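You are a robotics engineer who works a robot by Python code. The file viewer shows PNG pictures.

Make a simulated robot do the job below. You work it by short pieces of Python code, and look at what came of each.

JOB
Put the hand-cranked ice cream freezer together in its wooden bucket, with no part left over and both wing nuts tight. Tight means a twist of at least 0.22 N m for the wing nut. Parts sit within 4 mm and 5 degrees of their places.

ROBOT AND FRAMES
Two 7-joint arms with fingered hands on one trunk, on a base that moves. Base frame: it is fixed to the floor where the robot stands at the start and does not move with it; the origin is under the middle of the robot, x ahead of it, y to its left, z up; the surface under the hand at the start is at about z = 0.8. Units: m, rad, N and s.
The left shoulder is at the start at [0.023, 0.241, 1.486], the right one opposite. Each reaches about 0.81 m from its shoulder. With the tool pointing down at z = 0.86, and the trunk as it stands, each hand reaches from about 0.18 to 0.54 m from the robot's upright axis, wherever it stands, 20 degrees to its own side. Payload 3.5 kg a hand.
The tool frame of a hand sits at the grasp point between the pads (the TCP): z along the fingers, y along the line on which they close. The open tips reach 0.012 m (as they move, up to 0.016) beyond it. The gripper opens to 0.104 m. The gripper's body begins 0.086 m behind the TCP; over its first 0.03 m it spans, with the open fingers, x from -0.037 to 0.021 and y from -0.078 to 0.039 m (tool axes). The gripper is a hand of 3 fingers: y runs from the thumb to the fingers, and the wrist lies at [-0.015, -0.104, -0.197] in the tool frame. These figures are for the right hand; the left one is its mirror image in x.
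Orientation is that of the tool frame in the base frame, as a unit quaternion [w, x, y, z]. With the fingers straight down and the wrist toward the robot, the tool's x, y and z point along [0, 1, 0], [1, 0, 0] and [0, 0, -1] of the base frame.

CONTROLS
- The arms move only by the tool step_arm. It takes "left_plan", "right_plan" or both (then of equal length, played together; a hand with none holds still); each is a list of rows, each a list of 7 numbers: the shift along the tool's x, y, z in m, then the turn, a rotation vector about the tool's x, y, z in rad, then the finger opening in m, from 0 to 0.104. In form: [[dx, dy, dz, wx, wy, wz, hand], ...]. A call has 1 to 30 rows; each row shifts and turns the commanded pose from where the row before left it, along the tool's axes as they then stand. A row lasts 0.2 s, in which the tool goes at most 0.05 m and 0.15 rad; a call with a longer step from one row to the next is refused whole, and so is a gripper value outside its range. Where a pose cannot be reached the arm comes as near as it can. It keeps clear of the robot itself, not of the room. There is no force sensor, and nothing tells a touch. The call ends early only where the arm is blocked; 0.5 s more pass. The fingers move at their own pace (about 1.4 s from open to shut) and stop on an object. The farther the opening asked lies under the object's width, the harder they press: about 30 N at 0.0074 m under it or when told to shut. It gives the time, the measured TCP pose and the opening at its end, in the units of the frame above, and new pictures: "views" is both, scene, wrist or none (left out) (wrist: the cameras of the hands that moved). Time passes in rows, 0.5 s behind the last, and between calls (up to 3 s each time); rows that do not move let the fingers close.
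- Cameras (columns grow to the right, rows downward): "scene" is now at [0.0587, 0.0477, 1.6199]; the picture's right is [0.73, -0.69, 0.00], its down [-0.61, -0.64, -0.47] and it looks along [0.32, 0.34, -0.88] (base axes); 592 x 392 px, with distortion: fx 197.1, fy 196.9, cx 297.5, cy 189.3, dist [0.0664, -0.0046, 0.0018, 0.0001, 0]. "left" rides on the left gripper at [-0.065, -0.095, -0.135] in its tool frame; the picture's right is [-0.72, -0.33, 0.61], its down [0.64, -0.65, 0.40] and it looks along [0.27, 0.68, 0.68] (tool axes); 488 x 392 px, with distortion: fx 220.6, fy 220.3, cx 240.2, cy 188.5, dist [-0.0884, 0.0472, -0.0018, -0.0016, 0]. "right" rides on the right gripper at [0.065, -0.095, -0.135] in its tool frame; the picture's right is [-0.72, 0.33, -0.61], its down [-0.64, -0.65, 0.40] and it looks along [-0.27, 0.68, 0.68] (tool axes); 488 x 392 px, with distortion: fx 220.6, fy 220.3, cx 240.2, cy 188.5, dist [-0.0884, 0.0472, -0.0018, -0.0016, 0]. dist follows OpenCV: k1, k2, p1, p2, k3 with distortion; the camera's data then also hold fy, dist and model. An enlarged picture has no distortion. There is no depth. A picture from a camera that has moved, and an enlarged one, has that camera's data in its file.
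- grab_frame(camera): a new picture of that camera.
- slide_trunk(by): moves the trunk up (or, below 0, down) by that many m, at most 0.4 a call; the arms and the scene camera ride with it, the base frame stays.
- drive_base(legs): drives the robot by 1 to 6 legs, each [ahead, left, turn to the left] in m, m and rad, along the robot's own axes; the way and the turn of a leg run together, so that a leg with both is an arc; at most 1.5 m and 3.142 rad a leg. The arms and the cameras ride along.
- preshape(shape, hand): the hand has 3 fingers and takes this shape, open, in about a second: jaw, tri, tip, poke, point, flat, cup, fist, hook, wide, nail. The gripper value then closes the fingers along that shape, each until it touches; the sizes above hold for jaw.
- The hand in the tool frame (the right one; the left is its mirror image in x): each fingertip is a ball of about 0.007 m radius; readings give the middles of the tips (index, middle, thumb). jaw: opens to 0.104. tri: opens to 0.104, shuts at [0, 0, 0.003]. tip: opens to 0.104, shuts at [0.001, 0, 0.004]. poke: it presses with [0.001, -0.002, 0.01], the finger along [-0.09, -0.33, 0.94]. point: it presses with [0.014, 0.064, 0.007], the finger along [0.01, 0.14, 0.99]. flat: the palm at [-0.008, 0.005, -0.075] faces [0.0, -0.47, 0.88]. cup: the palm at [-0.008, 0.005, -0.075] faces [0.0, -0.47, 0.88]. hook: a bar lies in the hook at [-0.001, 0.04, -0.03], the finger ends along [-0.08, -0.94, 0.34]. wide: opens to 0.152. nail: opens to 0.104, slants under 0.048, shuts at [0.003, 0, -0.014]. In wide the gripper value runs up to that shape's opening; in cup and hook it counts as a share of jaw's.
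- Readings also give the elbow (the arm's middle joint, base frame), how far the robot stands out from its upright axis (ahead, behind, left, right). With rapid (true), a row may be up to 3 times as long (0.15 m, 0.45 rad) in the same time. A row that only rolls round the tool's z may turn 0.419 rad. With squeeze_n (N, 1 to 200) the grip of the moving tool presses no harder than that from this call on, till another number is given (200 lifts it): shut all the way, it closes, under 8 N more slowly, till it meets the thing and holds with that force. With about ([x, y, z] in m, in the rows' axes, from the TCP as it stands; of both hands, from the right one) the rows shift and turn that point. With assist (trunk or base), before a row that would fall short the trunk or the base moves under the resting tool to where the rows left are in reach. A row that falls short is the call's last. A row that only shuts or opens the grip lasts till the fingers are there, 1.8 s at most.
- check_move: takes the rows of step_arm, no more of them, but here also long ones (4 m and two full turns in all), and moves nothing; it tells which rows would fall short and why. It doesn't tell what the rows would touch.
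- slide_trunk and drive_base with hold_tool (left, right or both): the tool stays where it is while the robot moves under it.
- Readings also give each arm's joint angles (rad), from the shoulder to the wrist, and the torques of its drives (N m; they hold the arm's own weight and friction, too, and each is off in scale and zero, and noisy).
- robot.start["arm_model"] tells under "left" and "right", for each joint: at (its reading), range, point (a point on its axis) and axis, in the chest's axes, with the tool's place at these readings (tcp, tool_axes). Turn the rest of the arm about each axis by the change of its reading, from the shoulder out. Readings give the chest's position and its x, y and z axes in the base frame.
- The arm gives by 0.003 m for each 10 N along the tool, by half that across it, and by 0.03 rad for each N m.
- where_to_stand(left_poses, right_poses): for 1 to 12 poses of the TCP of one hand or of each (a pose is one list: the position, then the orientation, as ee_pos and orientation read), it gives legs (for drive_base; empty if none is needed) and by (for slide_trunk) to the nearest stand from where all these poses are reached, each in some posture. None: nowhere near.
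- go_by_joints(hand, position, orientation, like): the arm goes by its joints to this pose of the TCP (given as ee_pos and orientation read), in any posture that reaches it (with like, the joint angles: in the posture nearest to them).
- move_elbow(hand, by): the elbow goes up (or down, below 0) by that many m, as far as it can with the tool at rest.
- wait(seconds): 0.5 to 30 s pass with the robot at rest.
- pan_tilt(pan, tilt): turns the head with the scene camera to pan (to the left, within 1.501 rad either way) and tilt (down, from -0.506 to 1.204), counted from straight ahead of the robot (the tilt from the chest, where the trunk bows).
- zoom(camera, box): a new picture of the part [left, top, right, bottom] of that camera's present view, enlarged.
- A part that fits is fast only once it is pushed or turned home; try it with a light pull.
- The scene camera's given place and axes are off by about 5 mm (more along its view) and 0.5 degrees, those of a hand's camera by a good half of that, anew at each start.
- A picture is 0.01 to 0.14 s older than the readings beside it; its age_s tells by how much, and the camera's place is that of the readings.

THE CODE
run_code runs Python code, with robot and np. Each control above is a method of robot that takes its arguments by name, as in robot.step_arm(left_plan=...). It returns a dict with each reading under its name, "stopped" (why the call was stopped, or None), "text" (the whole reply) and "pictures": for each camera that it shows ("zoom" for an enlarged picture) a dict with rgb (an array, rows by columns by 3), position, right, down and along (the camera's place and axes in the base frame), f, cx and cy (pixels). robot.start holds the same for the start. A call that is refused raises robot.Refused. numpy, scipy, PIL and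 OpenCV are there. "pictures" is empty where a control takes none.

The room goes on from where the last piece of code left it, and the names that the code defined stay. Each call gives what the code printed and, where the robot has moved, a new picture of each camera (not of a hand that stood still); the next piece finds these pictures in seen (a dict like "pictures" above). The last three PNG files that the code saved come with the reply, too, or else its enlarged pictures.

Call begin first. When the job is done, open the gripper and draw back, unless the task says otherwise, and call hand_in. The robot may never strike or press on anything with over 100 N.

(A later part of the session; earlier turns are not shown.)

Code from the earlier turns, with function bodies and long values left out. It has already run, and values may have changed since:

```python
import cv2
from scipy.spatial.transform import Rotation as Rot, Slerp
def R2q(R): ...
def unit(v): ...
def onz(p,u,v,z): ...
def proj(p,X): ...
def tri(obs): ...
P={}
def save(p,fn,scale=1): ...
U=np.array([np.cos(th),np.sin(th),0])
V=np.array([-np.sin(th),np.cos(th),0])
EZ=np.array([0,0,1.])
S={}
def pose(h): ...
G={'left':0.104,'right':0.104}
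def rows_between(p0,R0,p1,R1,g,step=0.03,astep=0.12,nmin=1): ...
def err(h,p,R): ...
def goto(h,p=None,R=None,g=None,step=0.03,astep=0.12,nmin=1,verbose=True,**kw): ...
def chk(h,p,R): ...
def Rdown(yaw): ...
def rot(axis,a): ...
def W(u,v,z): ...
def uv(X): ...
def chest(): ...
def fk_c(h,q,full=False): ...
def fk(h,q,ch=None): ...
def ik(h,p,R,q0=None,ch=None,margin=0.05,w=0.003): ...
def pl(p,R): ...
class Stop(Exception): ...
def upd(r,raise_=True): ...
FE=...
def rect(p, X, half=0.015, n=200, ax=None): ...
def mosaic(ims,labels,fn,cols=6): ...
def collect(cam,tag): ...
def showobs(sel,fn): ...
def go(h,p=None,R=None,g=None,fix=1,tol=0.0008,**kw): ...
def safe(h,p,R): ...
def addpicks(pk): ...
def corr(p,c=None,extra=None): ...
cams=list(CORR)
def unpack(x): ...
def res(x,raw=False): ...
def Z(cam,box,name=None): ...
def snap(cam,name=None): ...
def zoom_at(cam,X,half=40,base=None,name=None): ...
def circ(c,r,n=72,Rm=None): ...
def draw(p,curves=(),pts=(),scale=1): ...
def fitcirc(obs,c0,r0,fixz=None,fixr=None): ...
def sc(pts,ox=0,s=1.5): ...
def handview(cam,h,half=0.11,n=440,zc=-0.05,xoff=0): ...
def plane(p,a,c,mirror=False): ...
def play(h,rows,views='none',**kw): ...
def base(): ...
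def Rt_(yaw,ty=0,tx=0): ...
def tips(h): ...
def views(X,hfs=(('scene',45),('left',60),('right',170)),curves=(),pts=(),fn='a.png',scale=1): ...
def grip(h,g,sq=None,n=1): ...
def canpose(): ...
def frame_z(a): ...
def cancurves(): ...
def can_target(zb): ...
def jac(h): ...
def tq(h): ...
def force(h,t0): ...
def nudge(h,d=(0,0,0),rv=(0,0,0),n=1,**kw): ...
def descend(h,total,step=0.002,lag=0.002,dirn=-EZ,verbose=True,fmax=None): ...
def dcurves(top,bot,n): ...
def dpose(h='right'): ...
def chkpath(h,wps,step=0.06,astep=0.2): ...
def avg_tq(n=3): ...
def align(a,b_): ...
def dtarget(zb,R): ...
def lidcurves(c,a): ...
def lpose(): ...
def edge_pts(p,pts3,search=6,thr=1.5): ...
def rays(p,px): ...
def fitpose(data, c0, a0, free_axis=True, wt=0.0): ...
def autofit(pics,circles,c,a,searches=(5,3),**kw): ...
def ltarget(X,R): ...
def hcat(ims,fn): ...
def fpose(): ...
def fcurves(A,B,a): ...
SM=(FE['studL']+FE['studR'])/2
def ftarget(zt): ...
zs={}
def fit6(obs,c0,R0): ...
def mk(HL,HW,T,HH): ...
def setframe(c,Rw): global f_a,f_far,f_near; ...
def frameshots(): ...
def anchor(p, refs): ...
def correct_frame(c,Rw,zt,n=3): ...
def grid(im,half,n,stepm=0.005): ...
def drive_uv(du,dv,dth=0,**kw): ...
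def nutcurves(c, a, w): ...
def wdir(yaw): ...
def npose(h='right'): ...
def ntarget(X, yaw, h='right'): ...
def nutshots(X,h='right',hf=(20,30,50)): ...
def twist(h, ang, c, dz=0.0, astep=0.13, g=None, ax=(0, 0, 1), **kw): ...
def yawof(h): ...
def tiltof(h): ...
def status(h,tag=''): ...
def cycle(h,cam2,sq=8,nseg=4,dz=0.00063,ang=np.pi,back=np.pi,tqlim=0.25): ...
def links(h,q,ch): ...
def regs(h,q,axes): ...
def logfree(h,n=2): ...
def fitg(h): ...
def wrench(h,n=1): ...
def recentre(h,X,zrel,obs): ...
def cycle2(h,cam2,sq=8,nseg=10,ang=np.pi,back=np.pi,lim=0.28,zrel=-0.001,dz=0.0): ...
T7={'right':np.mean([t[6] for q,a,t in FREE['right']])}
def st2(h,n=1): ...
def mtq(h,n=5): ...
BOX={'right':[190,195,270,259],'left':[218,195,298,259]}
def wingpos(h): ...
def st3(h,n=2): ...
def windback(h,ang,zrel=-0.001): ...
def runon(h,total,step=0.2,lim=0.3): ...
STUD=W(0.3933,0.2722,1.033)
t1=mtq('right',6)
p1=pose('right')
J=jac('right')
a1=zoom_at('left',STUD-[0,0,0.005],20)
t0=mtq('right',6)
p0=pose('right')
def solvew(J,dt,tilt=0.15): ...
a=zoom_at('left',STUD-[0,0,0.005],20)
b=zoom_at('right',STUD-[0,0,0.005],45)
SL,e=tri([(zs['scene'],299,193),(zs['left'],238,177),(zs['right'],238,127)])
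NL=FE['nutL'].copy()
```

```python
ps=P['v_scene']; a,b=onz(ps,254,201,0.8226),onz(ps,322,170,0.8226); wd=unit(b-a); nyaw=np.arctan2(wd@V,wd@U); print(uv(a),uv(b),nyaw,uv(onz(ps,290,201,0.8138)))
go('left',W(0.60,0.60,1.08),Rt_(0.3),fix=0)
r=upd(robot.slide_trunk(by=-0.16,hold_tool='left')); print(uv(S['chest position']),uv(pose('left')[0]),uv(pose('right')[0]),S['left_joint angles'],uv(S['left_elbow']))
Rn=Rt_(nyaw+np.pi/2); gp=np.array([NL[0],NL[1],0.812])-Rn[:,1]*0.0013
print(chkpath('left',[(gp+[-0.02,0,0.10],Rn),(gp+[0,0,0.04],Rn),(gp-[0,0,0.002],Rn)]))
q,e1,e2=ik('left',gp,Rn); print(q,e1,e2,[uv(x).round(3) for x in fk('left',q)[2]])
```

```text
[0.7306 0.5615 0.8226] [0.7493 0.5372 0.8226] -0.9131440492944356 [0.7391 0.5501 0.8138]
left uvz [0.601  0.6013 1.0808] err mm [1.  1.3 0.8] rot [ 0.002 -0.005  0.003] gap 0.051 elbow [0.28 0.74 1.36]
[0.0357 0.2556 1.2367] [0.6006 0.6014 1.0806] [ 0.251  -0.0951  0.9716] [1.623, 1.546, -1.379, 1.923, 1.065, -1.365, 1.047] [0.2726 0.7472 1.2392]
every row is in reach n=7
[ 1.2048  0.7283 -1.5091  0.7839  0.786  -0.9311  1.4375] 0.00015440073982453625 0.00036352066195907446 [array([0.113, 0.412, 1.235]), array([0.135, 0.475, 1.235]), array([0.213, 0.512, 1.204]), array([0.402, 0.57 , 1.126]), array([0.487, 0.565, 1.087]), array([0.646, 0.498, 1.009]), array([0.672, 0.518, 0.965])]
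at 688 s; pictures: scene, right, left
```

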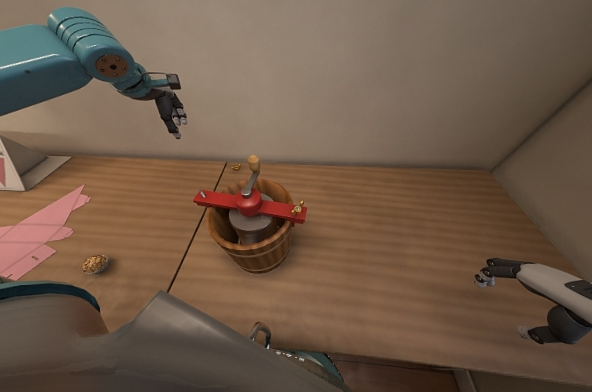

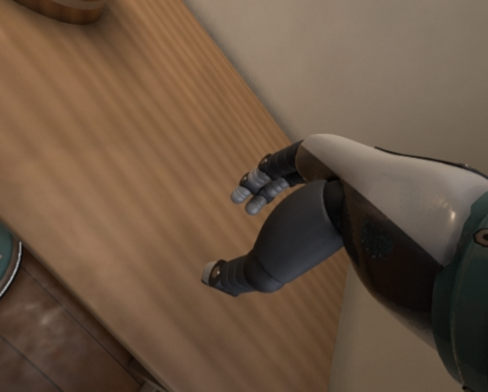

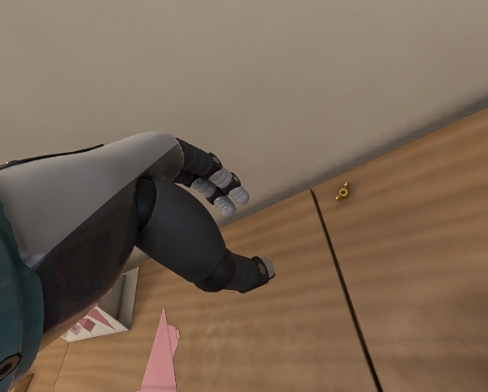

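```python
NL=W(0.739,0.5501,0.8138); gp=np.array([NL[0],NL[1],0.812])-Rn[:,1]*0.0013
go('left',gp-U*0.03+EZ*0.12,Rn,g=0.030,fix=0,step=0.02)
go('left',gp-U*0.01+EZ*0.05,Rn,fix=0,step=0.02)
go('left',gp+EZ*0.027,Rn,fix=2,step=0.008)
T=tips('left')
views(NL,(('scene',30),('left',50)),curves=nutcurves(NL,EZ,wdir(nyaw))+[circ([t[0],t[1],0.808],0.0065) for t in T],pts=T,scale=1.4)
```

```text
left uvz [0.709  0.5498 0.9313] err mm [ 1.   0.5 -0.7] rot [ 0.003  0.003 -0.003] gap 0.029 elbow [0.39 0.64 1.19]
left uvz [0.7278 0.5473 0.8615] err mm [-0.1 -2.  -0.5] rot [-0.002 -0.006 -0.001] gap 0.029 elbow [0.39 0.61 1.15]
left uvz [0.7379 0.5484 0.8387] err mm [-0.  -0.9 -0.3] rot [-0.004  0.001 -0.001] gap 0.029 elbow [0.4  0.58 1.14]
at 695 s; pictures: scene, left, a.png
```

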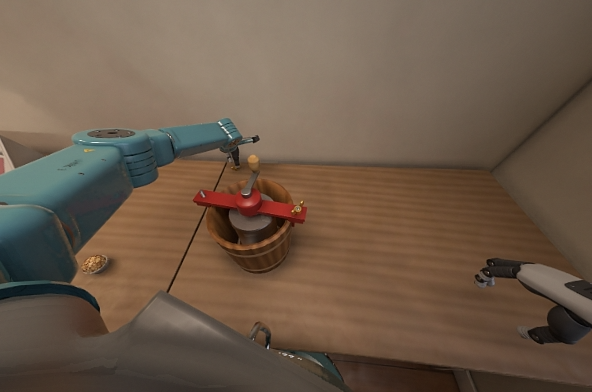

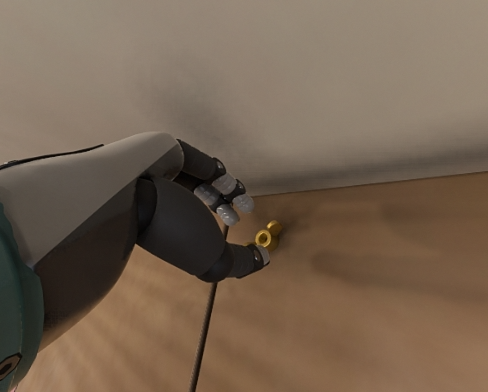

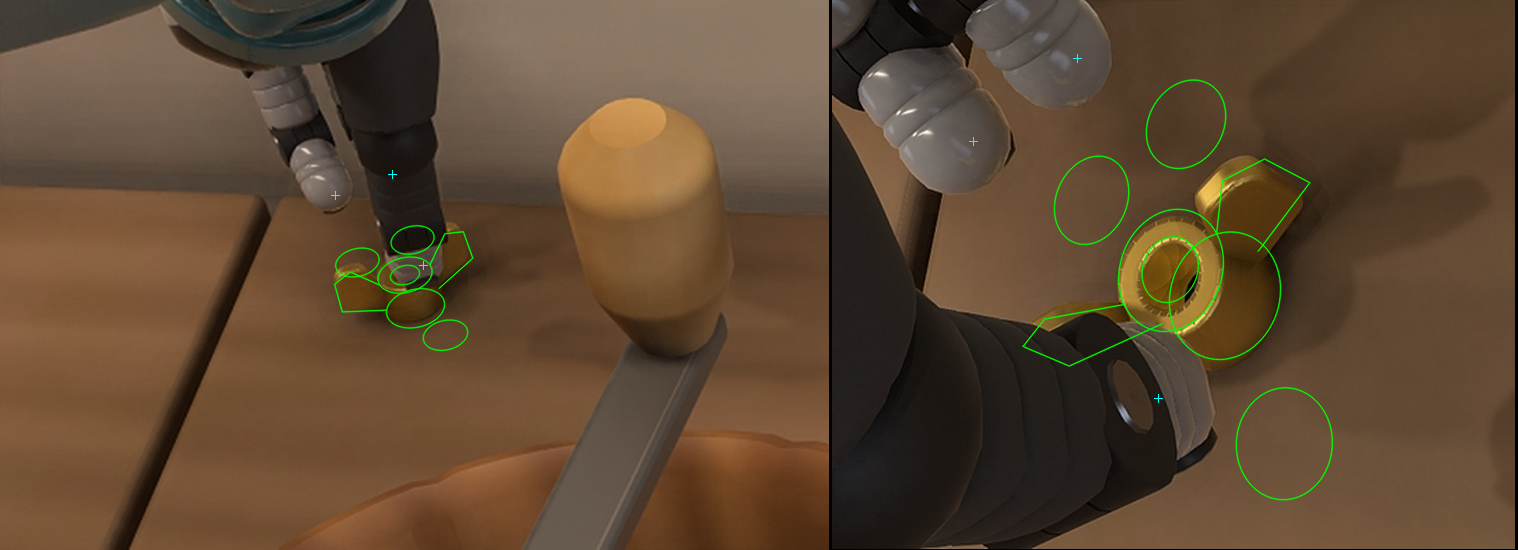

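```python
nudge('left',-EZ*0.019+V*0.0005,n=3)
descend('left',0.014,0.002,0.003,fmax=2.5)
nudge('left',EZ*0.0015)
grip('left',0.006,sq=6,n=1); upd(robot.wait(seconds=0.5)); print(S['left_finger_gap'],S['left_fingertips'])
tp,tR=pose('left'); n_c=tR.T@(NL-tp); n_a=tR.T@EZ; n_w=tR.T@wdir(nyaw); print(n_c)
nudge('left',EZ*0.024,n=3)
print(S['left_finger_gap'],S['left_fingertips'])
views(npose('left')[0],(('scene',25),('left',50)),curves=nutcurves(*npose('left')),pts=tips('left'),scale=1.4)
```

```text
cmd 2.0 lag 0.3 [0.738  0.5503 0.8179] rot [ 0.003  0.003 -0.   ] F [ 0.2  0.  -0.1] gap 0.029
cmd 4.0 lag 0.3 [0.7382 0.5508 0.8159] rot [ 0.003  0.001 -0.003] F [-0.   0.1  0.4] gap 0.029
cmd 6.0 lag 1.2 [0.7395 0.55   0.8148] rot [ 0.003  0.001 -0.003] F [-0.2  0.   0.7] gap 0.029
cmd 8.0 lag 0.3 [0.7382 0.5492 0.8119] rot [ 0.003  0.001 -0.003] F [ 0.3 -0.   0.7] gap 0.029
cmd 10.0 lag 2.1 [0.7376 0.5489 0.8117] rot [ 0.002 -0.001  0.   ] F [0.2 0.2 3.2] gap 0.029
left gap 0.0129 [[-0.0093, 0.0137, 0.0036], [0.0093, 0.0116, 0.0028], [0.0, -0.0117, 0.0024]] [0.7383 0.5493 0.8118]
0.0105 [[-0.0093, 0.0137, 0.0036], [0.0093, 0.0116, 0.0028], [0.0008, -0.0118, 0.0031]]
[ 0.0002  0.001  -0.0018]
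0.0104 [[-0.0093, 0.0137, 0.0036], [0.0093, 0.0116, 0.0028], [0.0008, -0.0118, 0.0031]]
at 702 s; pictures: scene, left, a.png
```

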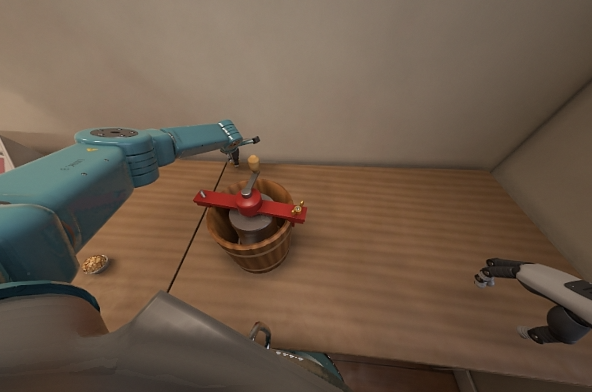

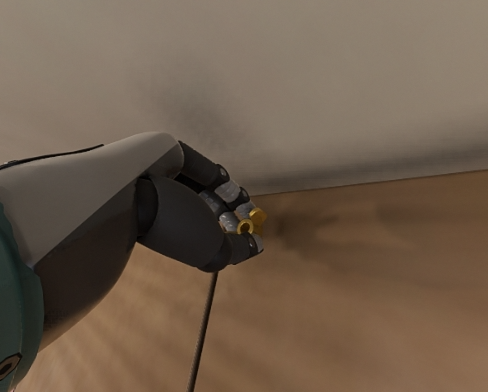

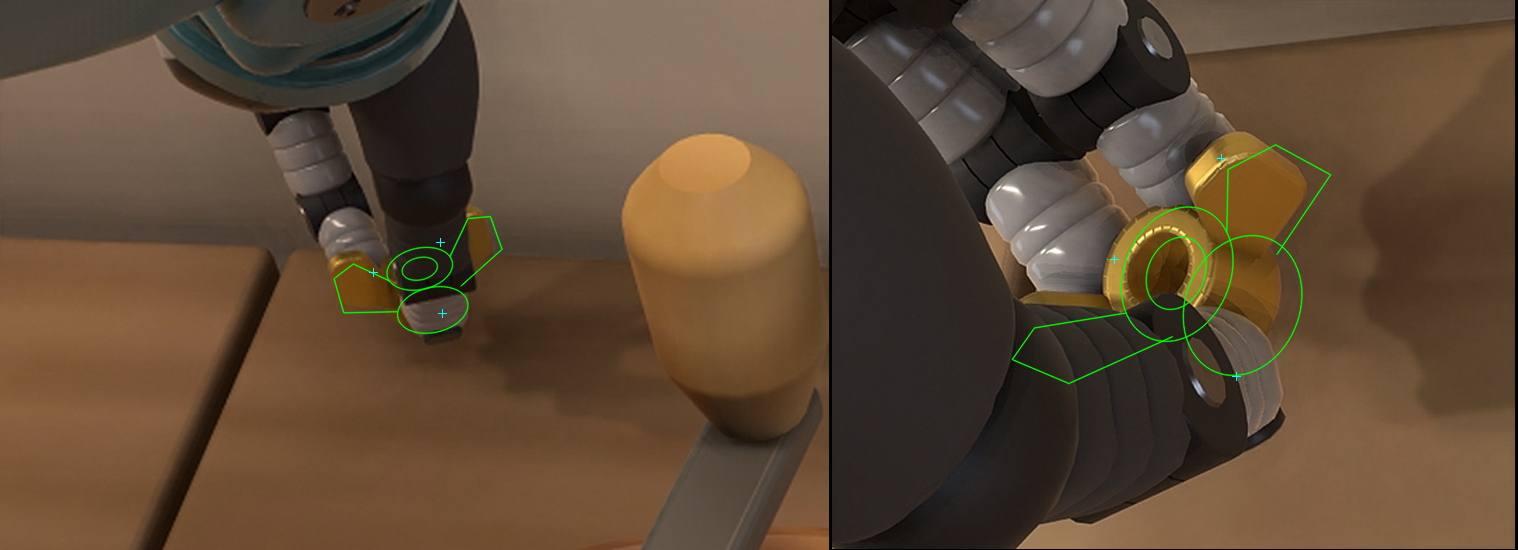

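```python
n_c=np.array([-0.0005,0.0018,-0.0028]); n_a=np.array([0,0,-1.])
go('left',W(0.68,0.58,0.93),Rn,fix=0,step=0.02)
r=upd(robot.slide_trunk(by=0.18)); print(uv(S['chest position']),uv(pose('left')[0]),uv(pose('right')[0]))
go('left',W(0.58,0.58,1.12),Rt_(0.3),fix=0,step=0.02)
drive_uv(0,0,0.345); upd(robot.pan_tilt(pan=0.25,tilt=0.85))
print(S['left_joint angles'],S['left_fingertips'])
STUD=SL=W(0.4242,0.4955,1.033)
w,R=ntarget(SL+[0,0,0.06],-0.6)
wp=[(W(0.42,0.60,1.11),Rt_(-0.3)),(w,R)]; c=chkpath('left',wp); print(c)
if c.startswith('every'):
    for w,R in wp: go('left',w,R,fix=0,step=0.02)
for ymax in (0.6,0.9,1.2):
    wp=[(SL+[0,0,0.0],Rt_(-0.6)),(SL,Rt_(ymax))]+[(SL,Rt_(ymax-k*1.08)) for k in(1,2,3)]
    print(ymax,chkpath('left',wp,astep=0.22))
print(S['left_joint angles'],uv(S['left_elbow']))
```

```text
left uvz [0.6786 0.5811 0.9303] err mm [-1.4  1.1  0.3] rot [ 0.001 -0.003 -0.003] gap 0.0103 elbow [0.36 0.67 1.19]
[0.0073 0.2657 1.4183] [0.6796 0.5802 1.1089] [ 0.251  -0.0942  1.1498]
left uvz [0.5802 0.5788 1.1216] err mm [ 0.2 -1.2  1.6] rot [ 0.004 -0.     0.003] gap 0.0105 elbow [0.26 0.74 1.36]
[0.0012 0.266  0.006 ] [0.4382 0.7607 1.1203] [0.3595 0.0128 1.1517]
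[0.539, 1.353, -0.71, 1.876, 0.724, -1.203, 1.246] [[-0.0093, 0.0137, 0.0036], [0.0095, 0.0123, 0.0047], [0.0001, -0.0125, 0.0019]]
every row is in reach n=7
left uvz [0.4185 0.5982 1.1113] err mm [-1.5 -1.8  1.3] rot [-0.003 -0.006 -0.005] gap 0.0106 elbow [0.09 0.79 1.34]
left uvz [0.4251 0.4956 1.0884] err mm [ 2.1 -1.3 -1.8] rot [-0.002 -0.001  0.006] gap 0.0106 elbow [0.14 0.76 1.29]
0.6 every row is in reach n=22
0.9 every row is in reach n=23
1.2 every row is in reach n=25
[0.634, 1.03, -0.873, 2.047, 0.932, -0.99, 0.288] [0.1394 0.7582 1.2867]
at 714 s; pictures: scene, right, left
```

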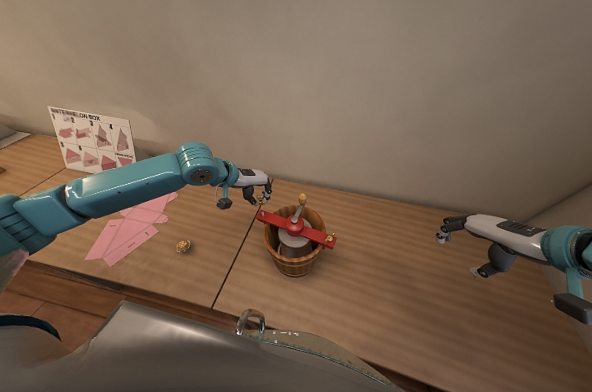

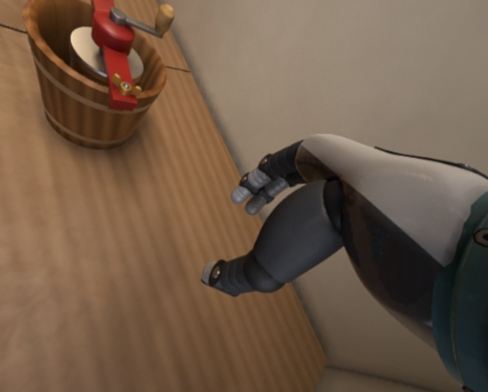

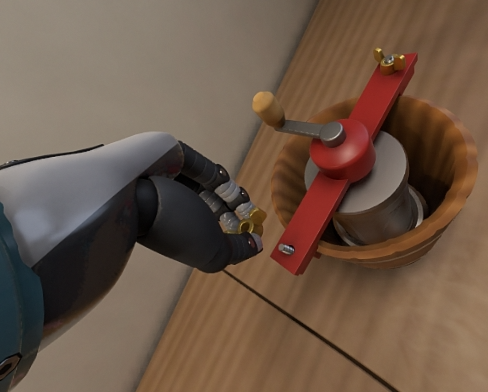

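```python
print(S['right_joint angles'],uv(S['right_elbow']))
for w,R in ((W(0.31,0.18,1.08),Rt_(1.35)),(W(0.36,0.15,1.10),Rt_(1.4))):
    c=chkpath('right',[(w,R)]); print(c)
    if c.startswith('every'): go('right',w,R,fix=0); break
w,R=ntarget(SL+[0,0,0.034],-0.9); go('left',w,R,fix=1,step=0.01)
upd(robot.wait(seconds=0.5))
nutshots(SL+[0,0,0.018],'left',(20,50,30)); print(S['left_fingertips'],S['right_joint angles'])
```

```text
[0.525, 1.344, -0.705, 2.36, 1.054, -0.979, 0.414] [ 0.0917 -0.2609  1.3513]
every row is in reach n=4
right uvz [0.3089 0.1797 1.081 ] err mm [-1.1 -0.3  1. ] rot [-0.004 -0.     0.004] gap 0.0559 elbow [ 0.17 -0.17  1.24]
left uvz [0.4231 0.4978 1.0635] err mm [-0.4  0.6 -0.7] rot [0.    0.    0.002] gap 0.0106 elbow [0.15 0.75 1.28]
[[-0.0085, 0.013, 0.0042], [0.0095, 0.0123, 0.0047], [0.0, -0.0117, 0.0028]] [0.641, 0.799, -1.019, 2.217, 1.068, -1.126, -0.185]
at 718 s; pictures: scene, right, left, a.png, b.png
```

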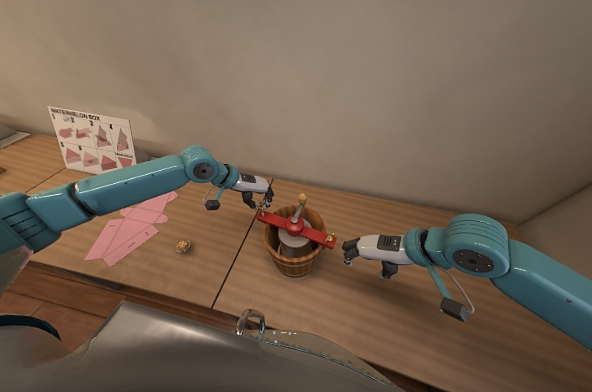

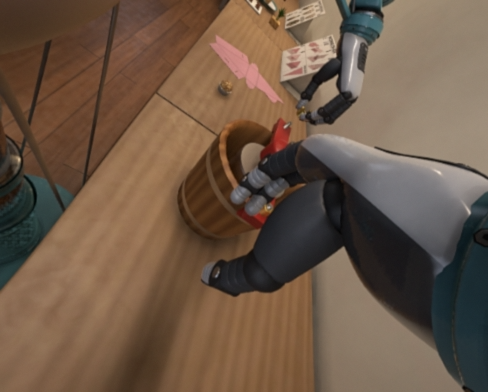

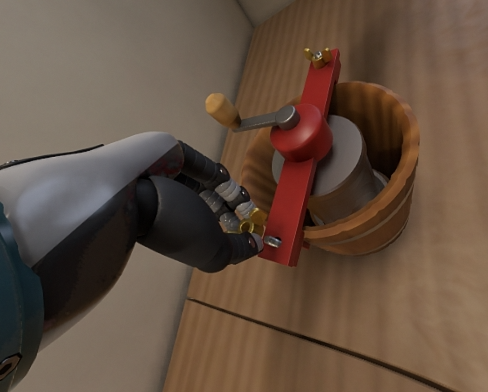

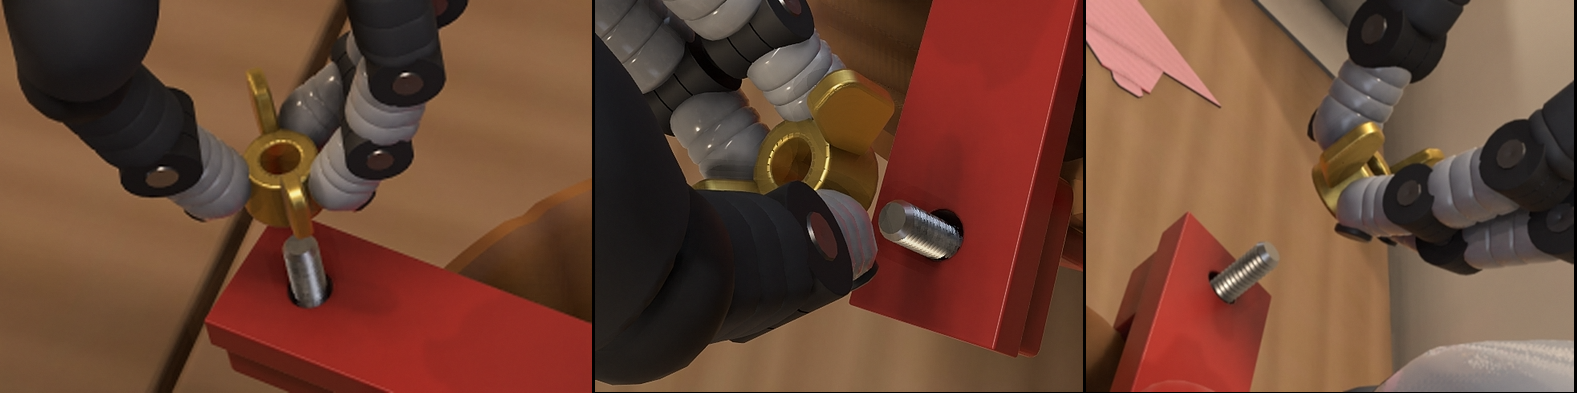

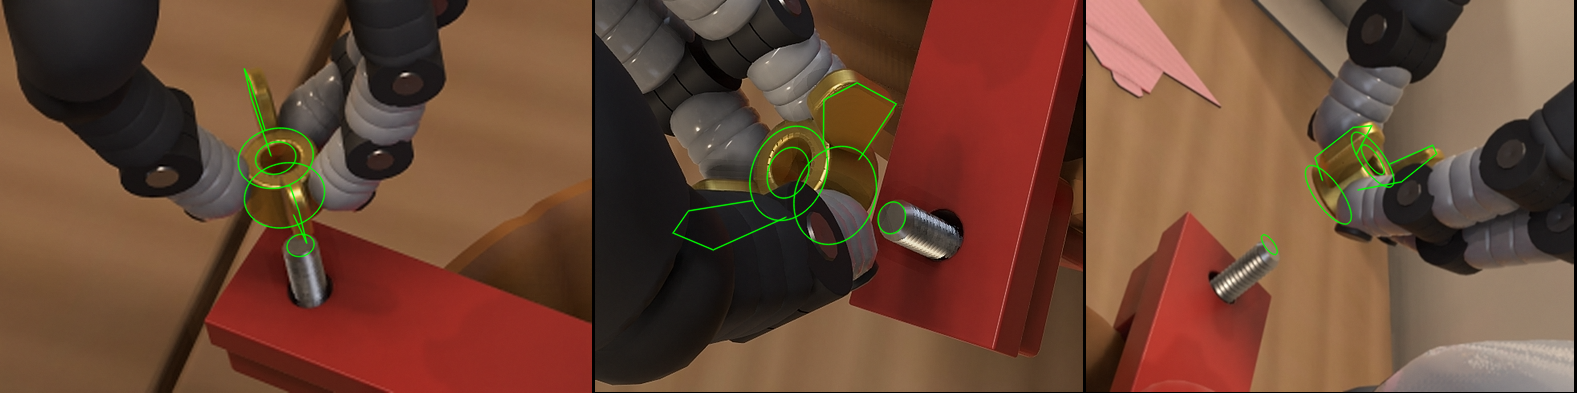

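```python
X,e=tri([(zs['scene'],300,247),(zs['left'],297,217),(zs['right'],184,250)]); print('stud',uv(X),e)
a_s=anchor(zs['scene'],[(zs['scene'],SL,(300,247))]); a_l=anchor(zs['left'],[(zs['left'],SL,(297,217))]); a_r=anchor(zs['right'],[(zs['right'],SL,(184,250))])
H,e=tri([(a_s,280,157),(a_l,198,164)]); print('hub',uv(H-SL)*1000,e)
c,a,w_=npose('left'); w_=w_*np.sign(w_@U)
ob=[(a_s,(0,0,0),(280,157)),(a_l,(0,0,0),(198,164)),(a_s,(-0.0166,0,0.0088),(296,192)),(a_l,(-0.0166,0,0.0088),(245,76)),(a_r,(-0.0166,0,0.0088),(287,128)),(a_s,(0.0166,0,0.0088),(255,76)),(a_r,(0.0166,0,0.0088),(350,152))]
c2,Rw,e=fit6(ob,c,np.stack([w_,np.cross(a,w_),a],1)); print(uv(c2-SL)*1000,uv(Rw[:,2]),uv(Rw[:,0]),e.round(2))
tp,tR=pose('left'); print(tR.T@(c2-tp),tR.T@(H-tp),tR.T@Rw[:,0])
```

```text
stud [0.4249 0.4954 1.032 ] [0.0007, 0.0002, 0.0007]
hub [-0.5121 -0.5368 33.605 ] [0.0007, 0.0007]
[-1.488  -0.7755 34.6574] [ 0.0482 -0.0535  0.9974] [ 0.7919  0.6106 -0.0042] [0.93 0.71 0.54 1.23 0.32 0.58 0.65]
[-0.0023  0.0022 -0.0043] [-0.0014  0.0026 -0.0032] [0.9999 0.0075 0.0078]
at 718 s; pictures: none, as the robot has not moved
```

```python
n_c=np.array([-0.0012,0.0022,-0.003]); n_w=np.array([1.,0,0])
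nudge('left',U*0.0009+V*0.0006-EZ*0.017,n=4)
hit=descend('left',0.020,0.001,0.003,fmax=3.0)
print(uv(npose('left')[0]-SL)*1000,S['left_fingertips'])
nutshots(SL+[0,0,0.002],'left',(20,50,25))
```

```text
cmd 1.0 lag -1.0 [0.4262 0.4982 1.0456] rot [ 0.003 -0.001 -0.   ] F [-0.3  0.5  0.7] gap 0.0117
cmd 2.0 lag -0.6 [0.4245 0.4988 1.045 ] rot [0. 0. 0.] F [-1.2  1.1  2. ] gap 0.0115
cmd 3.0 lag -1.3 [0.4253 0.4989 1.0433] rot [ 0.003 -0.001 -0.   ] F [-0.2  0.6  0.6] gap 0.0123
cmd 4.0 lag -0.3 [0.4253 0.4988 1.0433] rot [0. 0. 0.] F [-0.1  0.2  0.1] gap 0.0118
cmd 5.0 lag -0.7 [0.4259 0.4982 1.0419] rot [0. 0. 0.] F [-0.4  0.5  0.8] gap 0.0097
cmd 6.0 lag -0.9 [0.4249 0.4989 1.0407] rot [0. 0. 0.] F [-1.2  0.6  2.2] gap 0.0107
cmd 7.0 lag 0.6 [0.4247 0.4987 1.0412] rot [0. 0. 0.] F [-1.1 -0.4  1.7] gap 0.0108
cmd 8.0 lag -0.9 [0.4261 0.4994 1.0387] rot [0. 0. 0.] F [-1.4  0.1  2.3] gap 0.0108
cmd 9.0 lag -1.4 [0.4255 0.4991 1.0372] rot [0. 0. 0.] F [-1.6 -0.6  1.3] gap 0.0108
cmd 10.0 lag -1.2 [0.4251 0.4978 1.0364] rot [ 0.001 -0.002 -0.   ] F [-1.9  0.4  2.7] gap 0.0108
cmd 11.0 lag -0.1 [0.4254 0.4977 1.0365] rot [0. 0. 0.] F [-1.7  0.5  2.4] gap 0.0108
cmd 12.0 lag 0.2 [0.4249 0.4977 1.0358] rot [0. 0. 0.] F [-1.5  0.8  2.2] gap 0.0108
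cmd 13.0 lag 0.1 [0.4247 0.4977 1.0347] rot [ 0.003 -0.001 -0.   ] F [-1.3  1.   2.2] gap 0.0108
cmd 14.0 lag -0.5 [0.4244 0.4987 1.0331] rot [0. 0. 0.] F [-1.5  0.9  2. ] gap 0.0107
cmd 15.0 lag -1.8 [0.4247 0.4982 1.0308] rot [0. 0. 0.] F [-2.7  0.1  1.7] gap 0.0107
cmd 16.0 lag -0.9 [0.4245 0.4983 1.0307] rot [ 0.001 -0.002 -0.   ] F [-0.6 -1.4  1.8] gap 0.0111
cmd 17.0 lag -0.3 [0.4248 0.4983 1.0303] rot [0. 0. 0.] F [-1.9 -1.   2.9] gap 0.0114
cmd 18.0 lag -0.1 [0.4255 0.4983 1.0295] rot [0. 0. 0.] F [-3.7 -0.1  6. ] gap 0.0114
[ 1.695   0.3521 -0.505 ] [[-0.0085, 0.013, 0.0042], [0.0093, 0.0102, 0.0021], [-0.0009, -0.0115, 0.0033]]
at 728 s; pictures: scene, left, a.png, b.png
```

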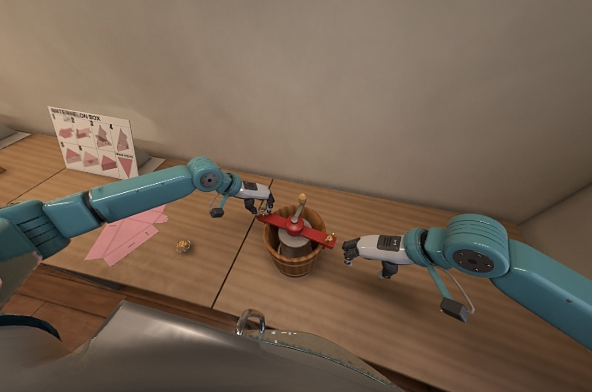

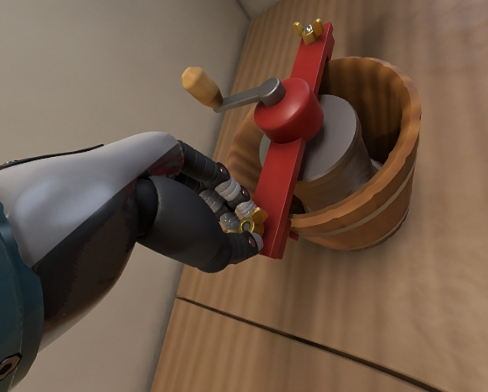

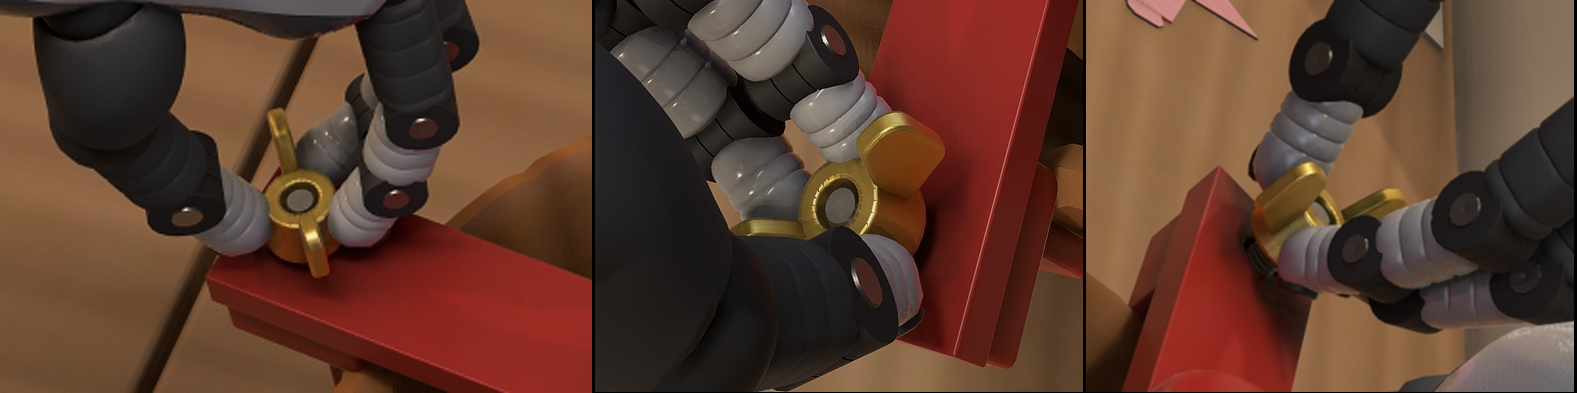

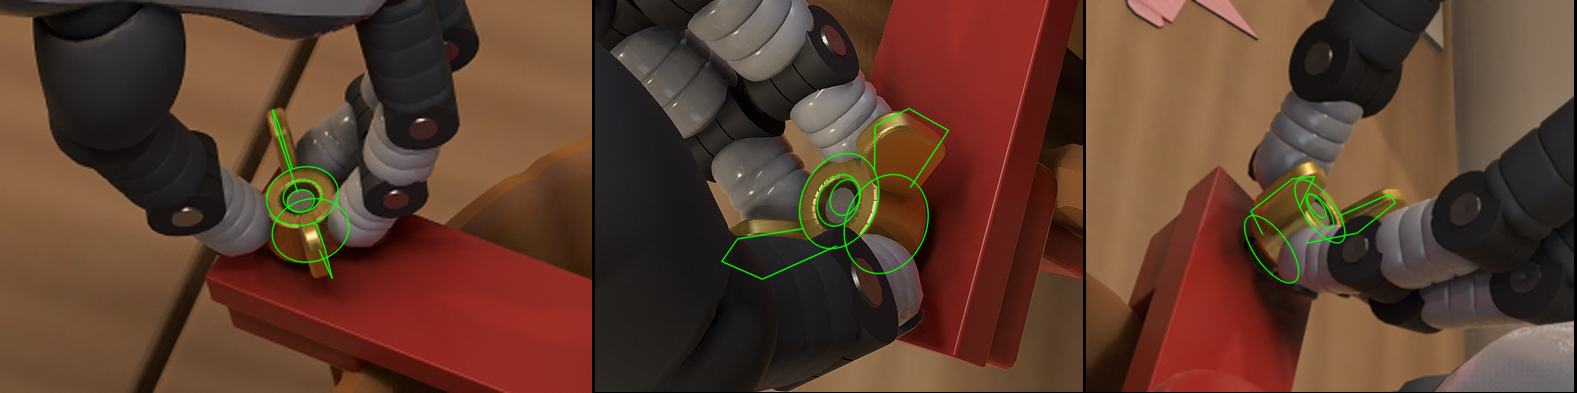

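```python
print(status('left'))
print(uv(pose('left')[0]), yawof('left'), G)
```

```text
 yaw -0.91 tilt [-0.     0.002] nut-stud [ 1.7  0.4 -0.5] gap 0.0114 [[-8.5, 13.0, 4.2], [9.3, 10.2, 2.1], [-0.9, -11.5, 3.3]] tq [-0.49, 0.59, -0.21]
None
[0.4255 0.4983 1.0295] -0.906467118339598 {'left': 0.006, 'right': 0.056}
at 728 s; pictures: none, as the robot has not moved
```

```python
print(cams, STUD, uv(STUD), n_c, T7, BOX)
nutshots(STUD,'left',(20,30,25))
print(S['left_joint angles'], S['left_elbow'])
```

```text
['scene', 'left', 'right'] [0.2558 0.6    1.033 ] [0.4242 0.4955 1.033 ] [-0.0012  0.0022 -0.003 ] {'right': np.float64(-0.07200000000000001)} {'right': [190, 195, 270, 259], 'left': [218, 195, 298, 259]}
[0.623, 0.979, -0.951, 1.81, 1.216, -0.833, -0.29] [-0.0852, 0.755, 1.2723]
at 728 s; pictures: a.png, b.png
```

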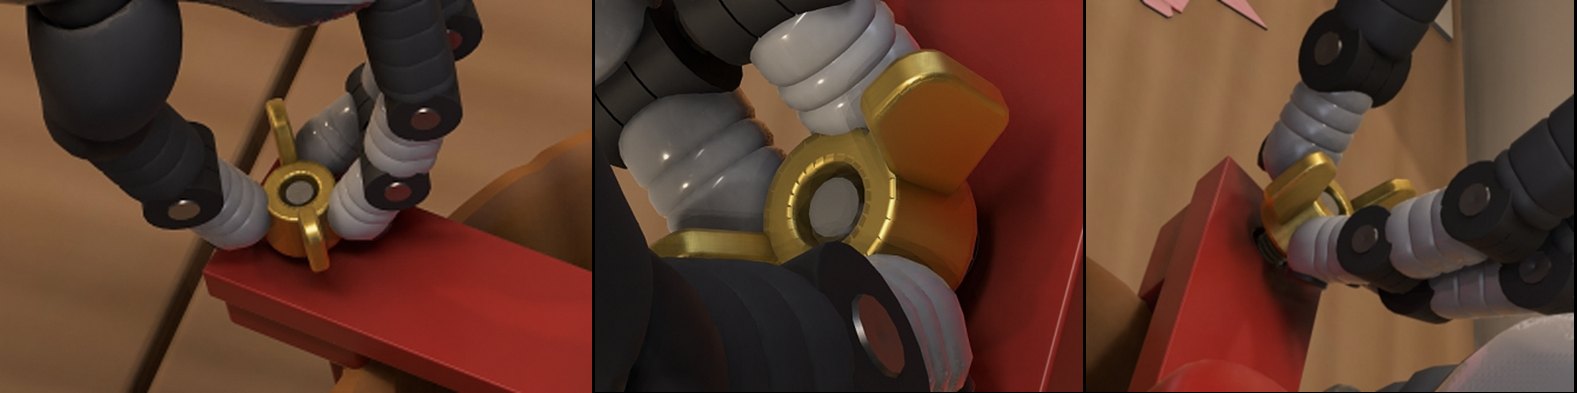

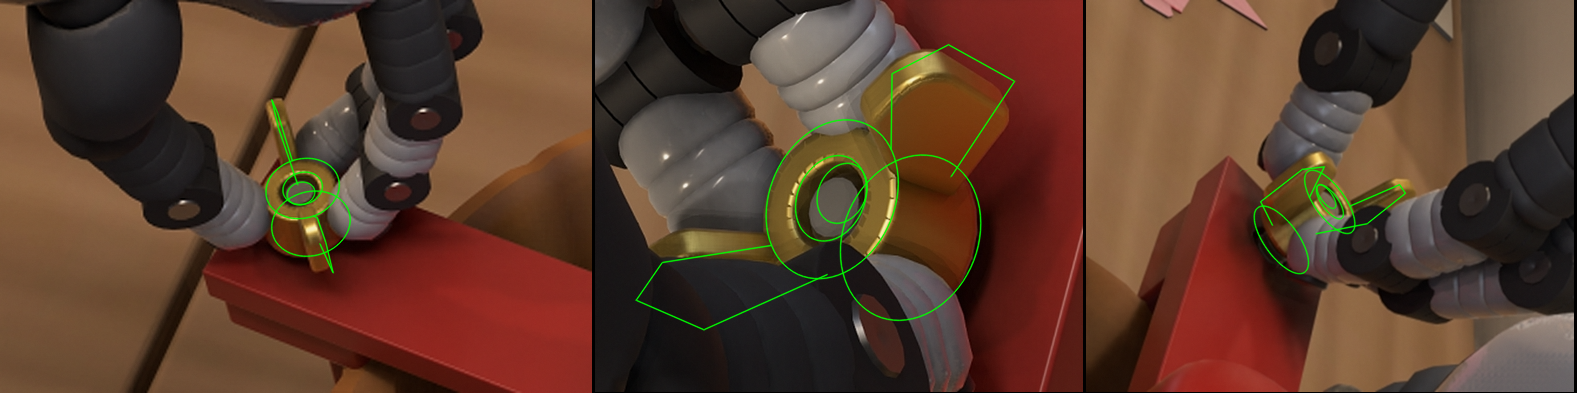

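```python
h='left'
for k in range(3):
    twist(h,1.3/3,n_c,dz=0.0001); status(h)
nutshots(STUD,'left',(20,30,25))
print(S['left_joint angles'], uv(S['left_elbow']))
```

```text
yaw -1.33 tilt [0.002 0.002] nut-stud [ 1.1 -0.3  2.4] gap 0.0088 [[-9.3, 13.4, 4.8], [9.3, 10.2, 2.1], [-1.3, -10.8, 3.3]] tq [0.2, -0.38, -0.05]
 yaw -1.77 tilt [ 0.001 -0.004] nut-stud [-0.1  0.3  0.7] gap 0.0085 [[-9.3, 13.4, 4.8], [8.5, 12.4, 3.9], [-0.4, -10.4, 3.1]] tq [-0.23, -0.18, -0.11]
 yaw -2.20 tilt [-0.006 -0.004] nut-stud [1.4 0.6 0.7] gap 0.0106 [[-9.3, 13.4, 4.8], [8.5, 12.4, 3.9], [-0.2, -11.1, 1.9]] tq [-0.35, -0.33, -0.11]
[0.951, 0.623, -1.07, 1.157, 1.709, -1.597, -1.803] [0.2403 0.6647 1.2733]
at 732 s; pictures: scene, left, a.png, b.png
```

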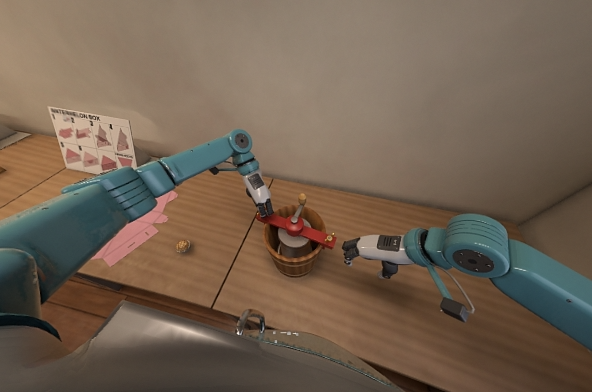

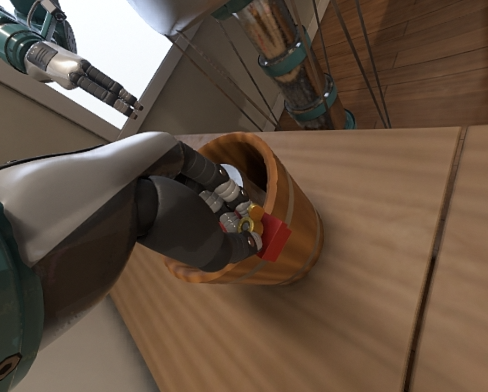

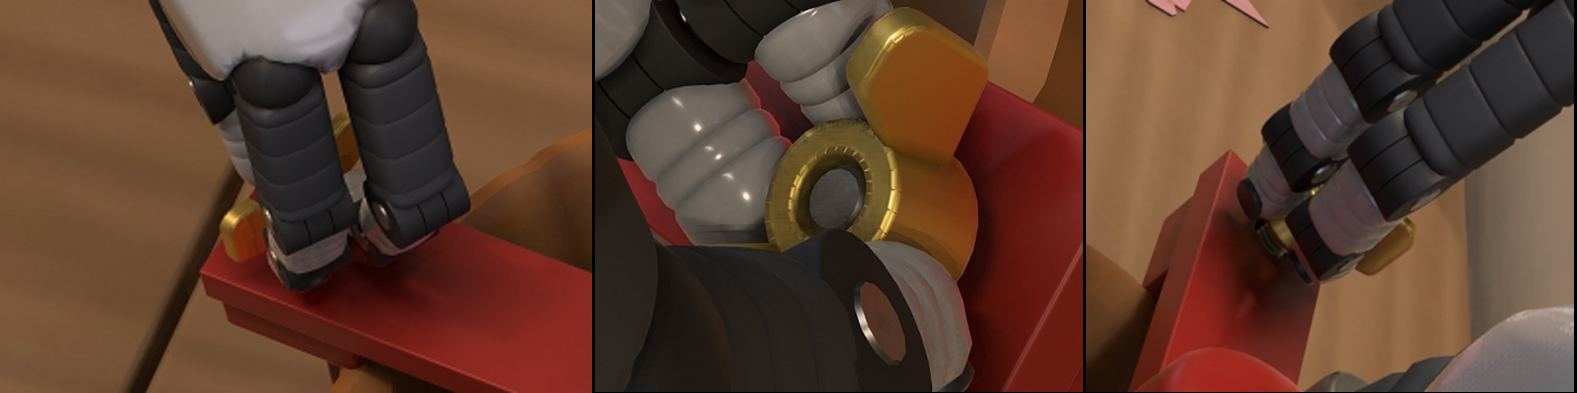

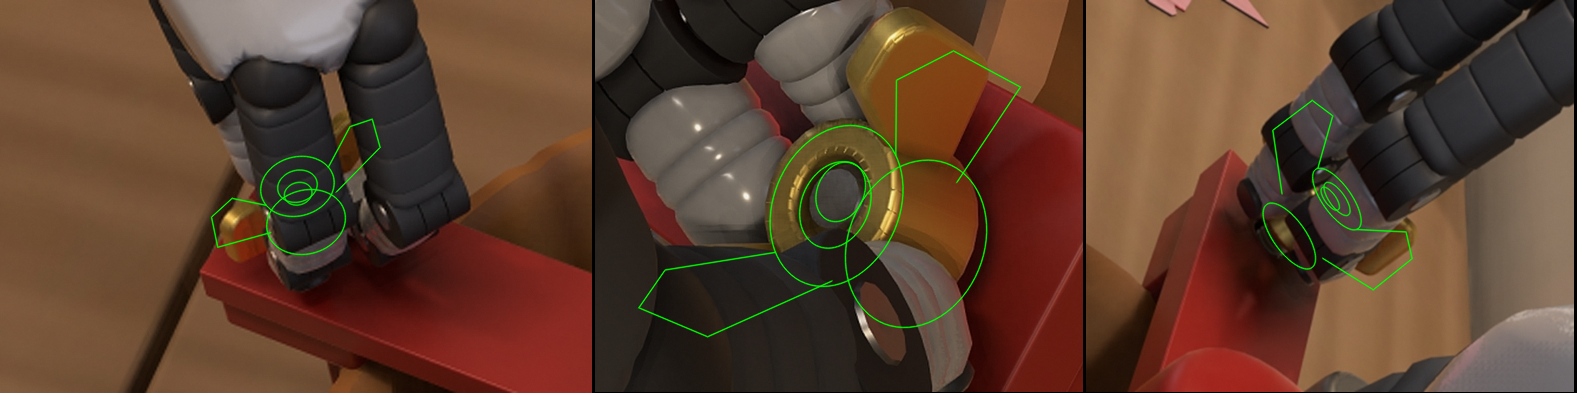

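```python
print([j['range'] for j in robot.start['arm_model']['left']['joints']] if 'joints' in robot.start['arm_model']['left'] else robot.start['arm_model']['left'])
n_c=np.array([-0.0008,0.0015,-0.0028])
grip(h,0.056,sq=200)
nutshots(STUD,'left',(20,30,25))
```

```text
{'at': [-0.76812, 0.49532, 0.31346, 2.4843, 0.43179, -1.09519, 0.23911], 'range': [[-1.15192, 2.96706], [-0.40143, 2.56563], [-2.56563, 2.56563], [0.03491, 2.51327], [-2.86234, 2.86234], [-2.00713, 2.00713], [-3.00197, 3.00197]], 'point': [[0.02, 0.1735, 0.0], [0.02, 0.2405, 0.0], [-0.0353, 0.2835, -0.0573], [-0.1418, 0.3917, -0.2068], [-0.0487, 0.3874, -0.2162], [0.1338, 0.3476, -0.1856], [0.1672, 0.3476, -0.2293]], 'axis': [[0.0, -1.0, 0.0], [0.7192, 0.0, -0.6948], [0.6113, -0.4753, 0.6328], [-0.0924, -0.837, -0.5394], [-0.9641, 0.2105, -0.1615], [-0.188, -0.9716, -0.1439], [-0.6079, 0.0, 0.794]], 'slides': [False, False, False, False, False, False, False], 'tcp': [0.2397, 0.3325, -0.382], 'tool_axes': [[0.0, 1.0, 0.0], [1.0, 0.0, 0.0076], [0.0076, 0.0, -1.0]]}
left gap 0.0543 [[-0.0092, 0.0344, 0.0039], [0.0093, 0.0349, 0.0039], [-0.0001, -0.0362, 0.0034]] [0.4275 0.4975 1.0302]
at 733 s; pictures: scene, left, a.png, b.png
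```

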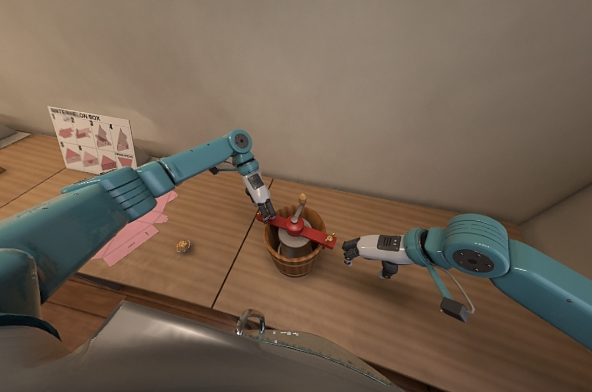

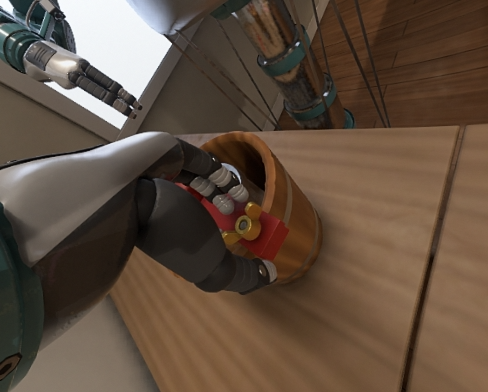

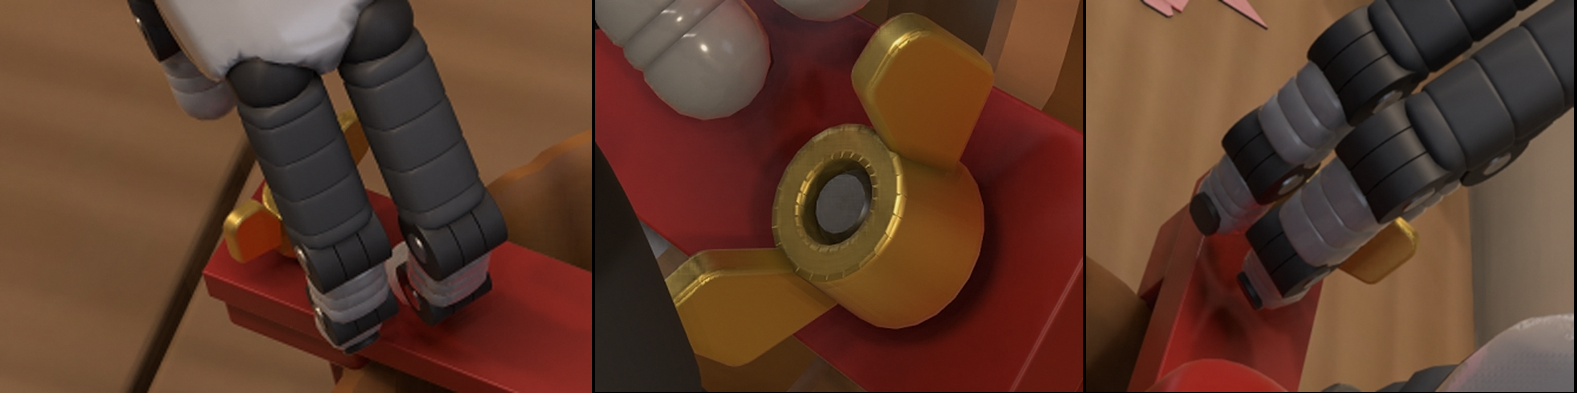

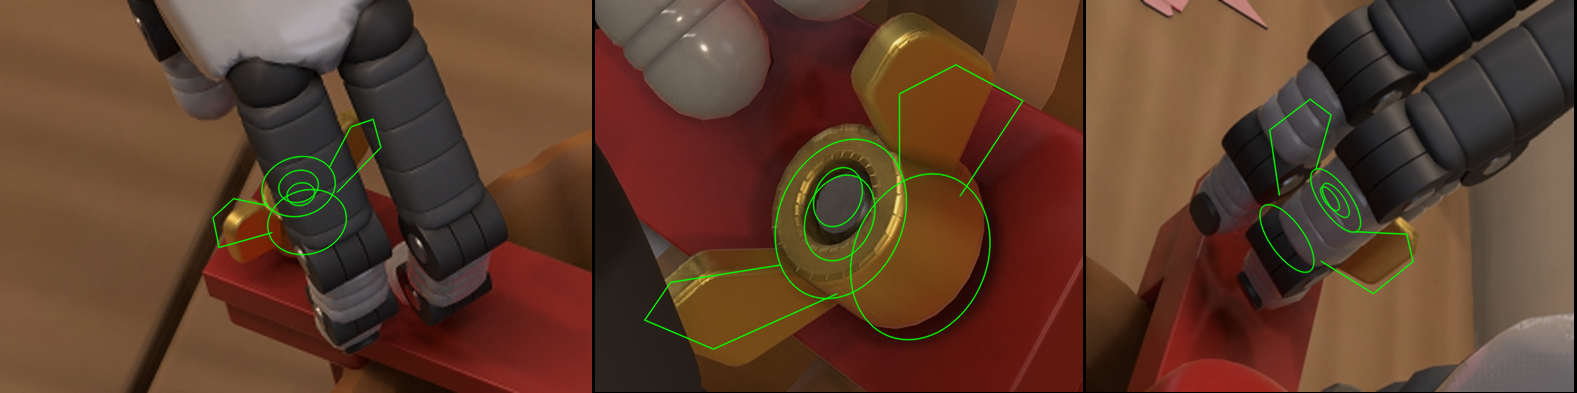

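```python
windback(h,np.pi,zrel=-0.0005)
status(h,'open')
grip(h,0.02); grip(h,0.006,sq=8); status(h,'gripped')
ims=[wingpos(h)[0]]
for k in range(4):
    twist(h,np.pi/4,n_c,dz=0.00015); status(h); im,wp=wingpos(h); ims.append(im); print(wp)
grip(h,0.056,sq=200)
nutshots(STUD,'left',(20,30,25))
mosaic([cv2.resize(i,None,fx=0.6,fy=0.6) for i in ims],[str(i) for i in range(len(ims))],'c.png',5)
print(S['left_joint angles'], uv(S['left_elbow']))
```

```text
centre error [ 1.   1.3 -0.9] elbow [0.16 0.62 1.17] [0.45, 0.438, -0.782, 1.887, -0.047, -1.944, 1.581]
open yaw 0.94 tilt [-0.004  0.004] nut-stud [0.8 2.5 0.2] gap 0.0545 [[-9.2, 34.4, 3.9], [9.3, 34.9, 3.9], [-0.1, -36.2, 3.4]] tq [-0.62, 0.07, -0.04]
left gap 0.0201 [[-0.0082, 0.0167, 0.0035], [0.0095, 0.0163, 0.0032], [-0.0004, -0.0154, 0.0018]] [0.4233 0.497  1.0304]
left gap 0.0125 [[-0.009, 0.0128, 0.0045], [0.0088, 0.0114, 0.0016], [-0.0001, -0.0122, 0.0018]] [0.423  0.4947 1.029 ]
gripped yaw 0.94 tilt [-0.004  0.004] nut-stud [ 0.3 -0.1 -1.2] gap 0.0125 [[-9.0, 12.8, 4.5], [8.8, 11.4, 1.6], [-0.1, -12.2, 1.8]] tq [-1.1, 0.12, 0.02]
 yaw 0.15 tilt [-0.002 -0.004] nut-stud [ 1.1 -0.4 -0.7] gap 0.011 [[-9.0, 12.8, 4.5], [10.2, 11.5, 2.6], [-1.3, -11.6, 2.9]] tq [-0.54, 0.18, -0.01]
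(np.int32(181), np.int32(74), [213.0, 142.0])
 yaw -0.63 tilt [ 0.003 -0.003] nut-stud [ 1.1  0.8 -1.7] gap 0.011 [[-9.0, 12.8, 4.5], [10.2, 11.5, 2.6], [0.2, -11.7, 4.1]] tq [-0.41, 0.48, -0.18]
(np.int32(181), np.int32(48), [221.0, 106.0])
 yaw -1.42 tilt [-0.    -0.004] nut-stud [ 2.1  0.8 -0.7] gap 0.0098 [[-9.0, 12.8, 4.5], [10.2, 11.5, 2.6], [0.0, -10.5, 2.9]] tq [0.35, 0.22, -0.11]
(np.int32(184), np.int32(52), [228.0, 137.0])
 yaw -2.21 tilt [-0.005 -0.004] nut-stud [ 1.8  0.5 -1.1] gap 0.0094 [[-9.0, 12.8, 4.5], [9.4, 11.8, 3.7], [0.5, -11.1, 2.4]] tq [-0.3, -0.4, -0.07]
(np.int32(184), np.int32(56), [230.0, 147.0])
left gap 0.0545 [[-0.0085, 0.0352, 0.0043], [0.0096, 0.0348, 0.0038], [-0.0002, -0.0358, 0.0041]] [0.4275 0.4978 1.0297]
[0.969, 0.634, -1.11, 1.164, 1.731, -1.576, -1.805] [0.2454 0.6663 1.2776]
at 752 s; pictures: scene, a.png, b.png, c.png
```

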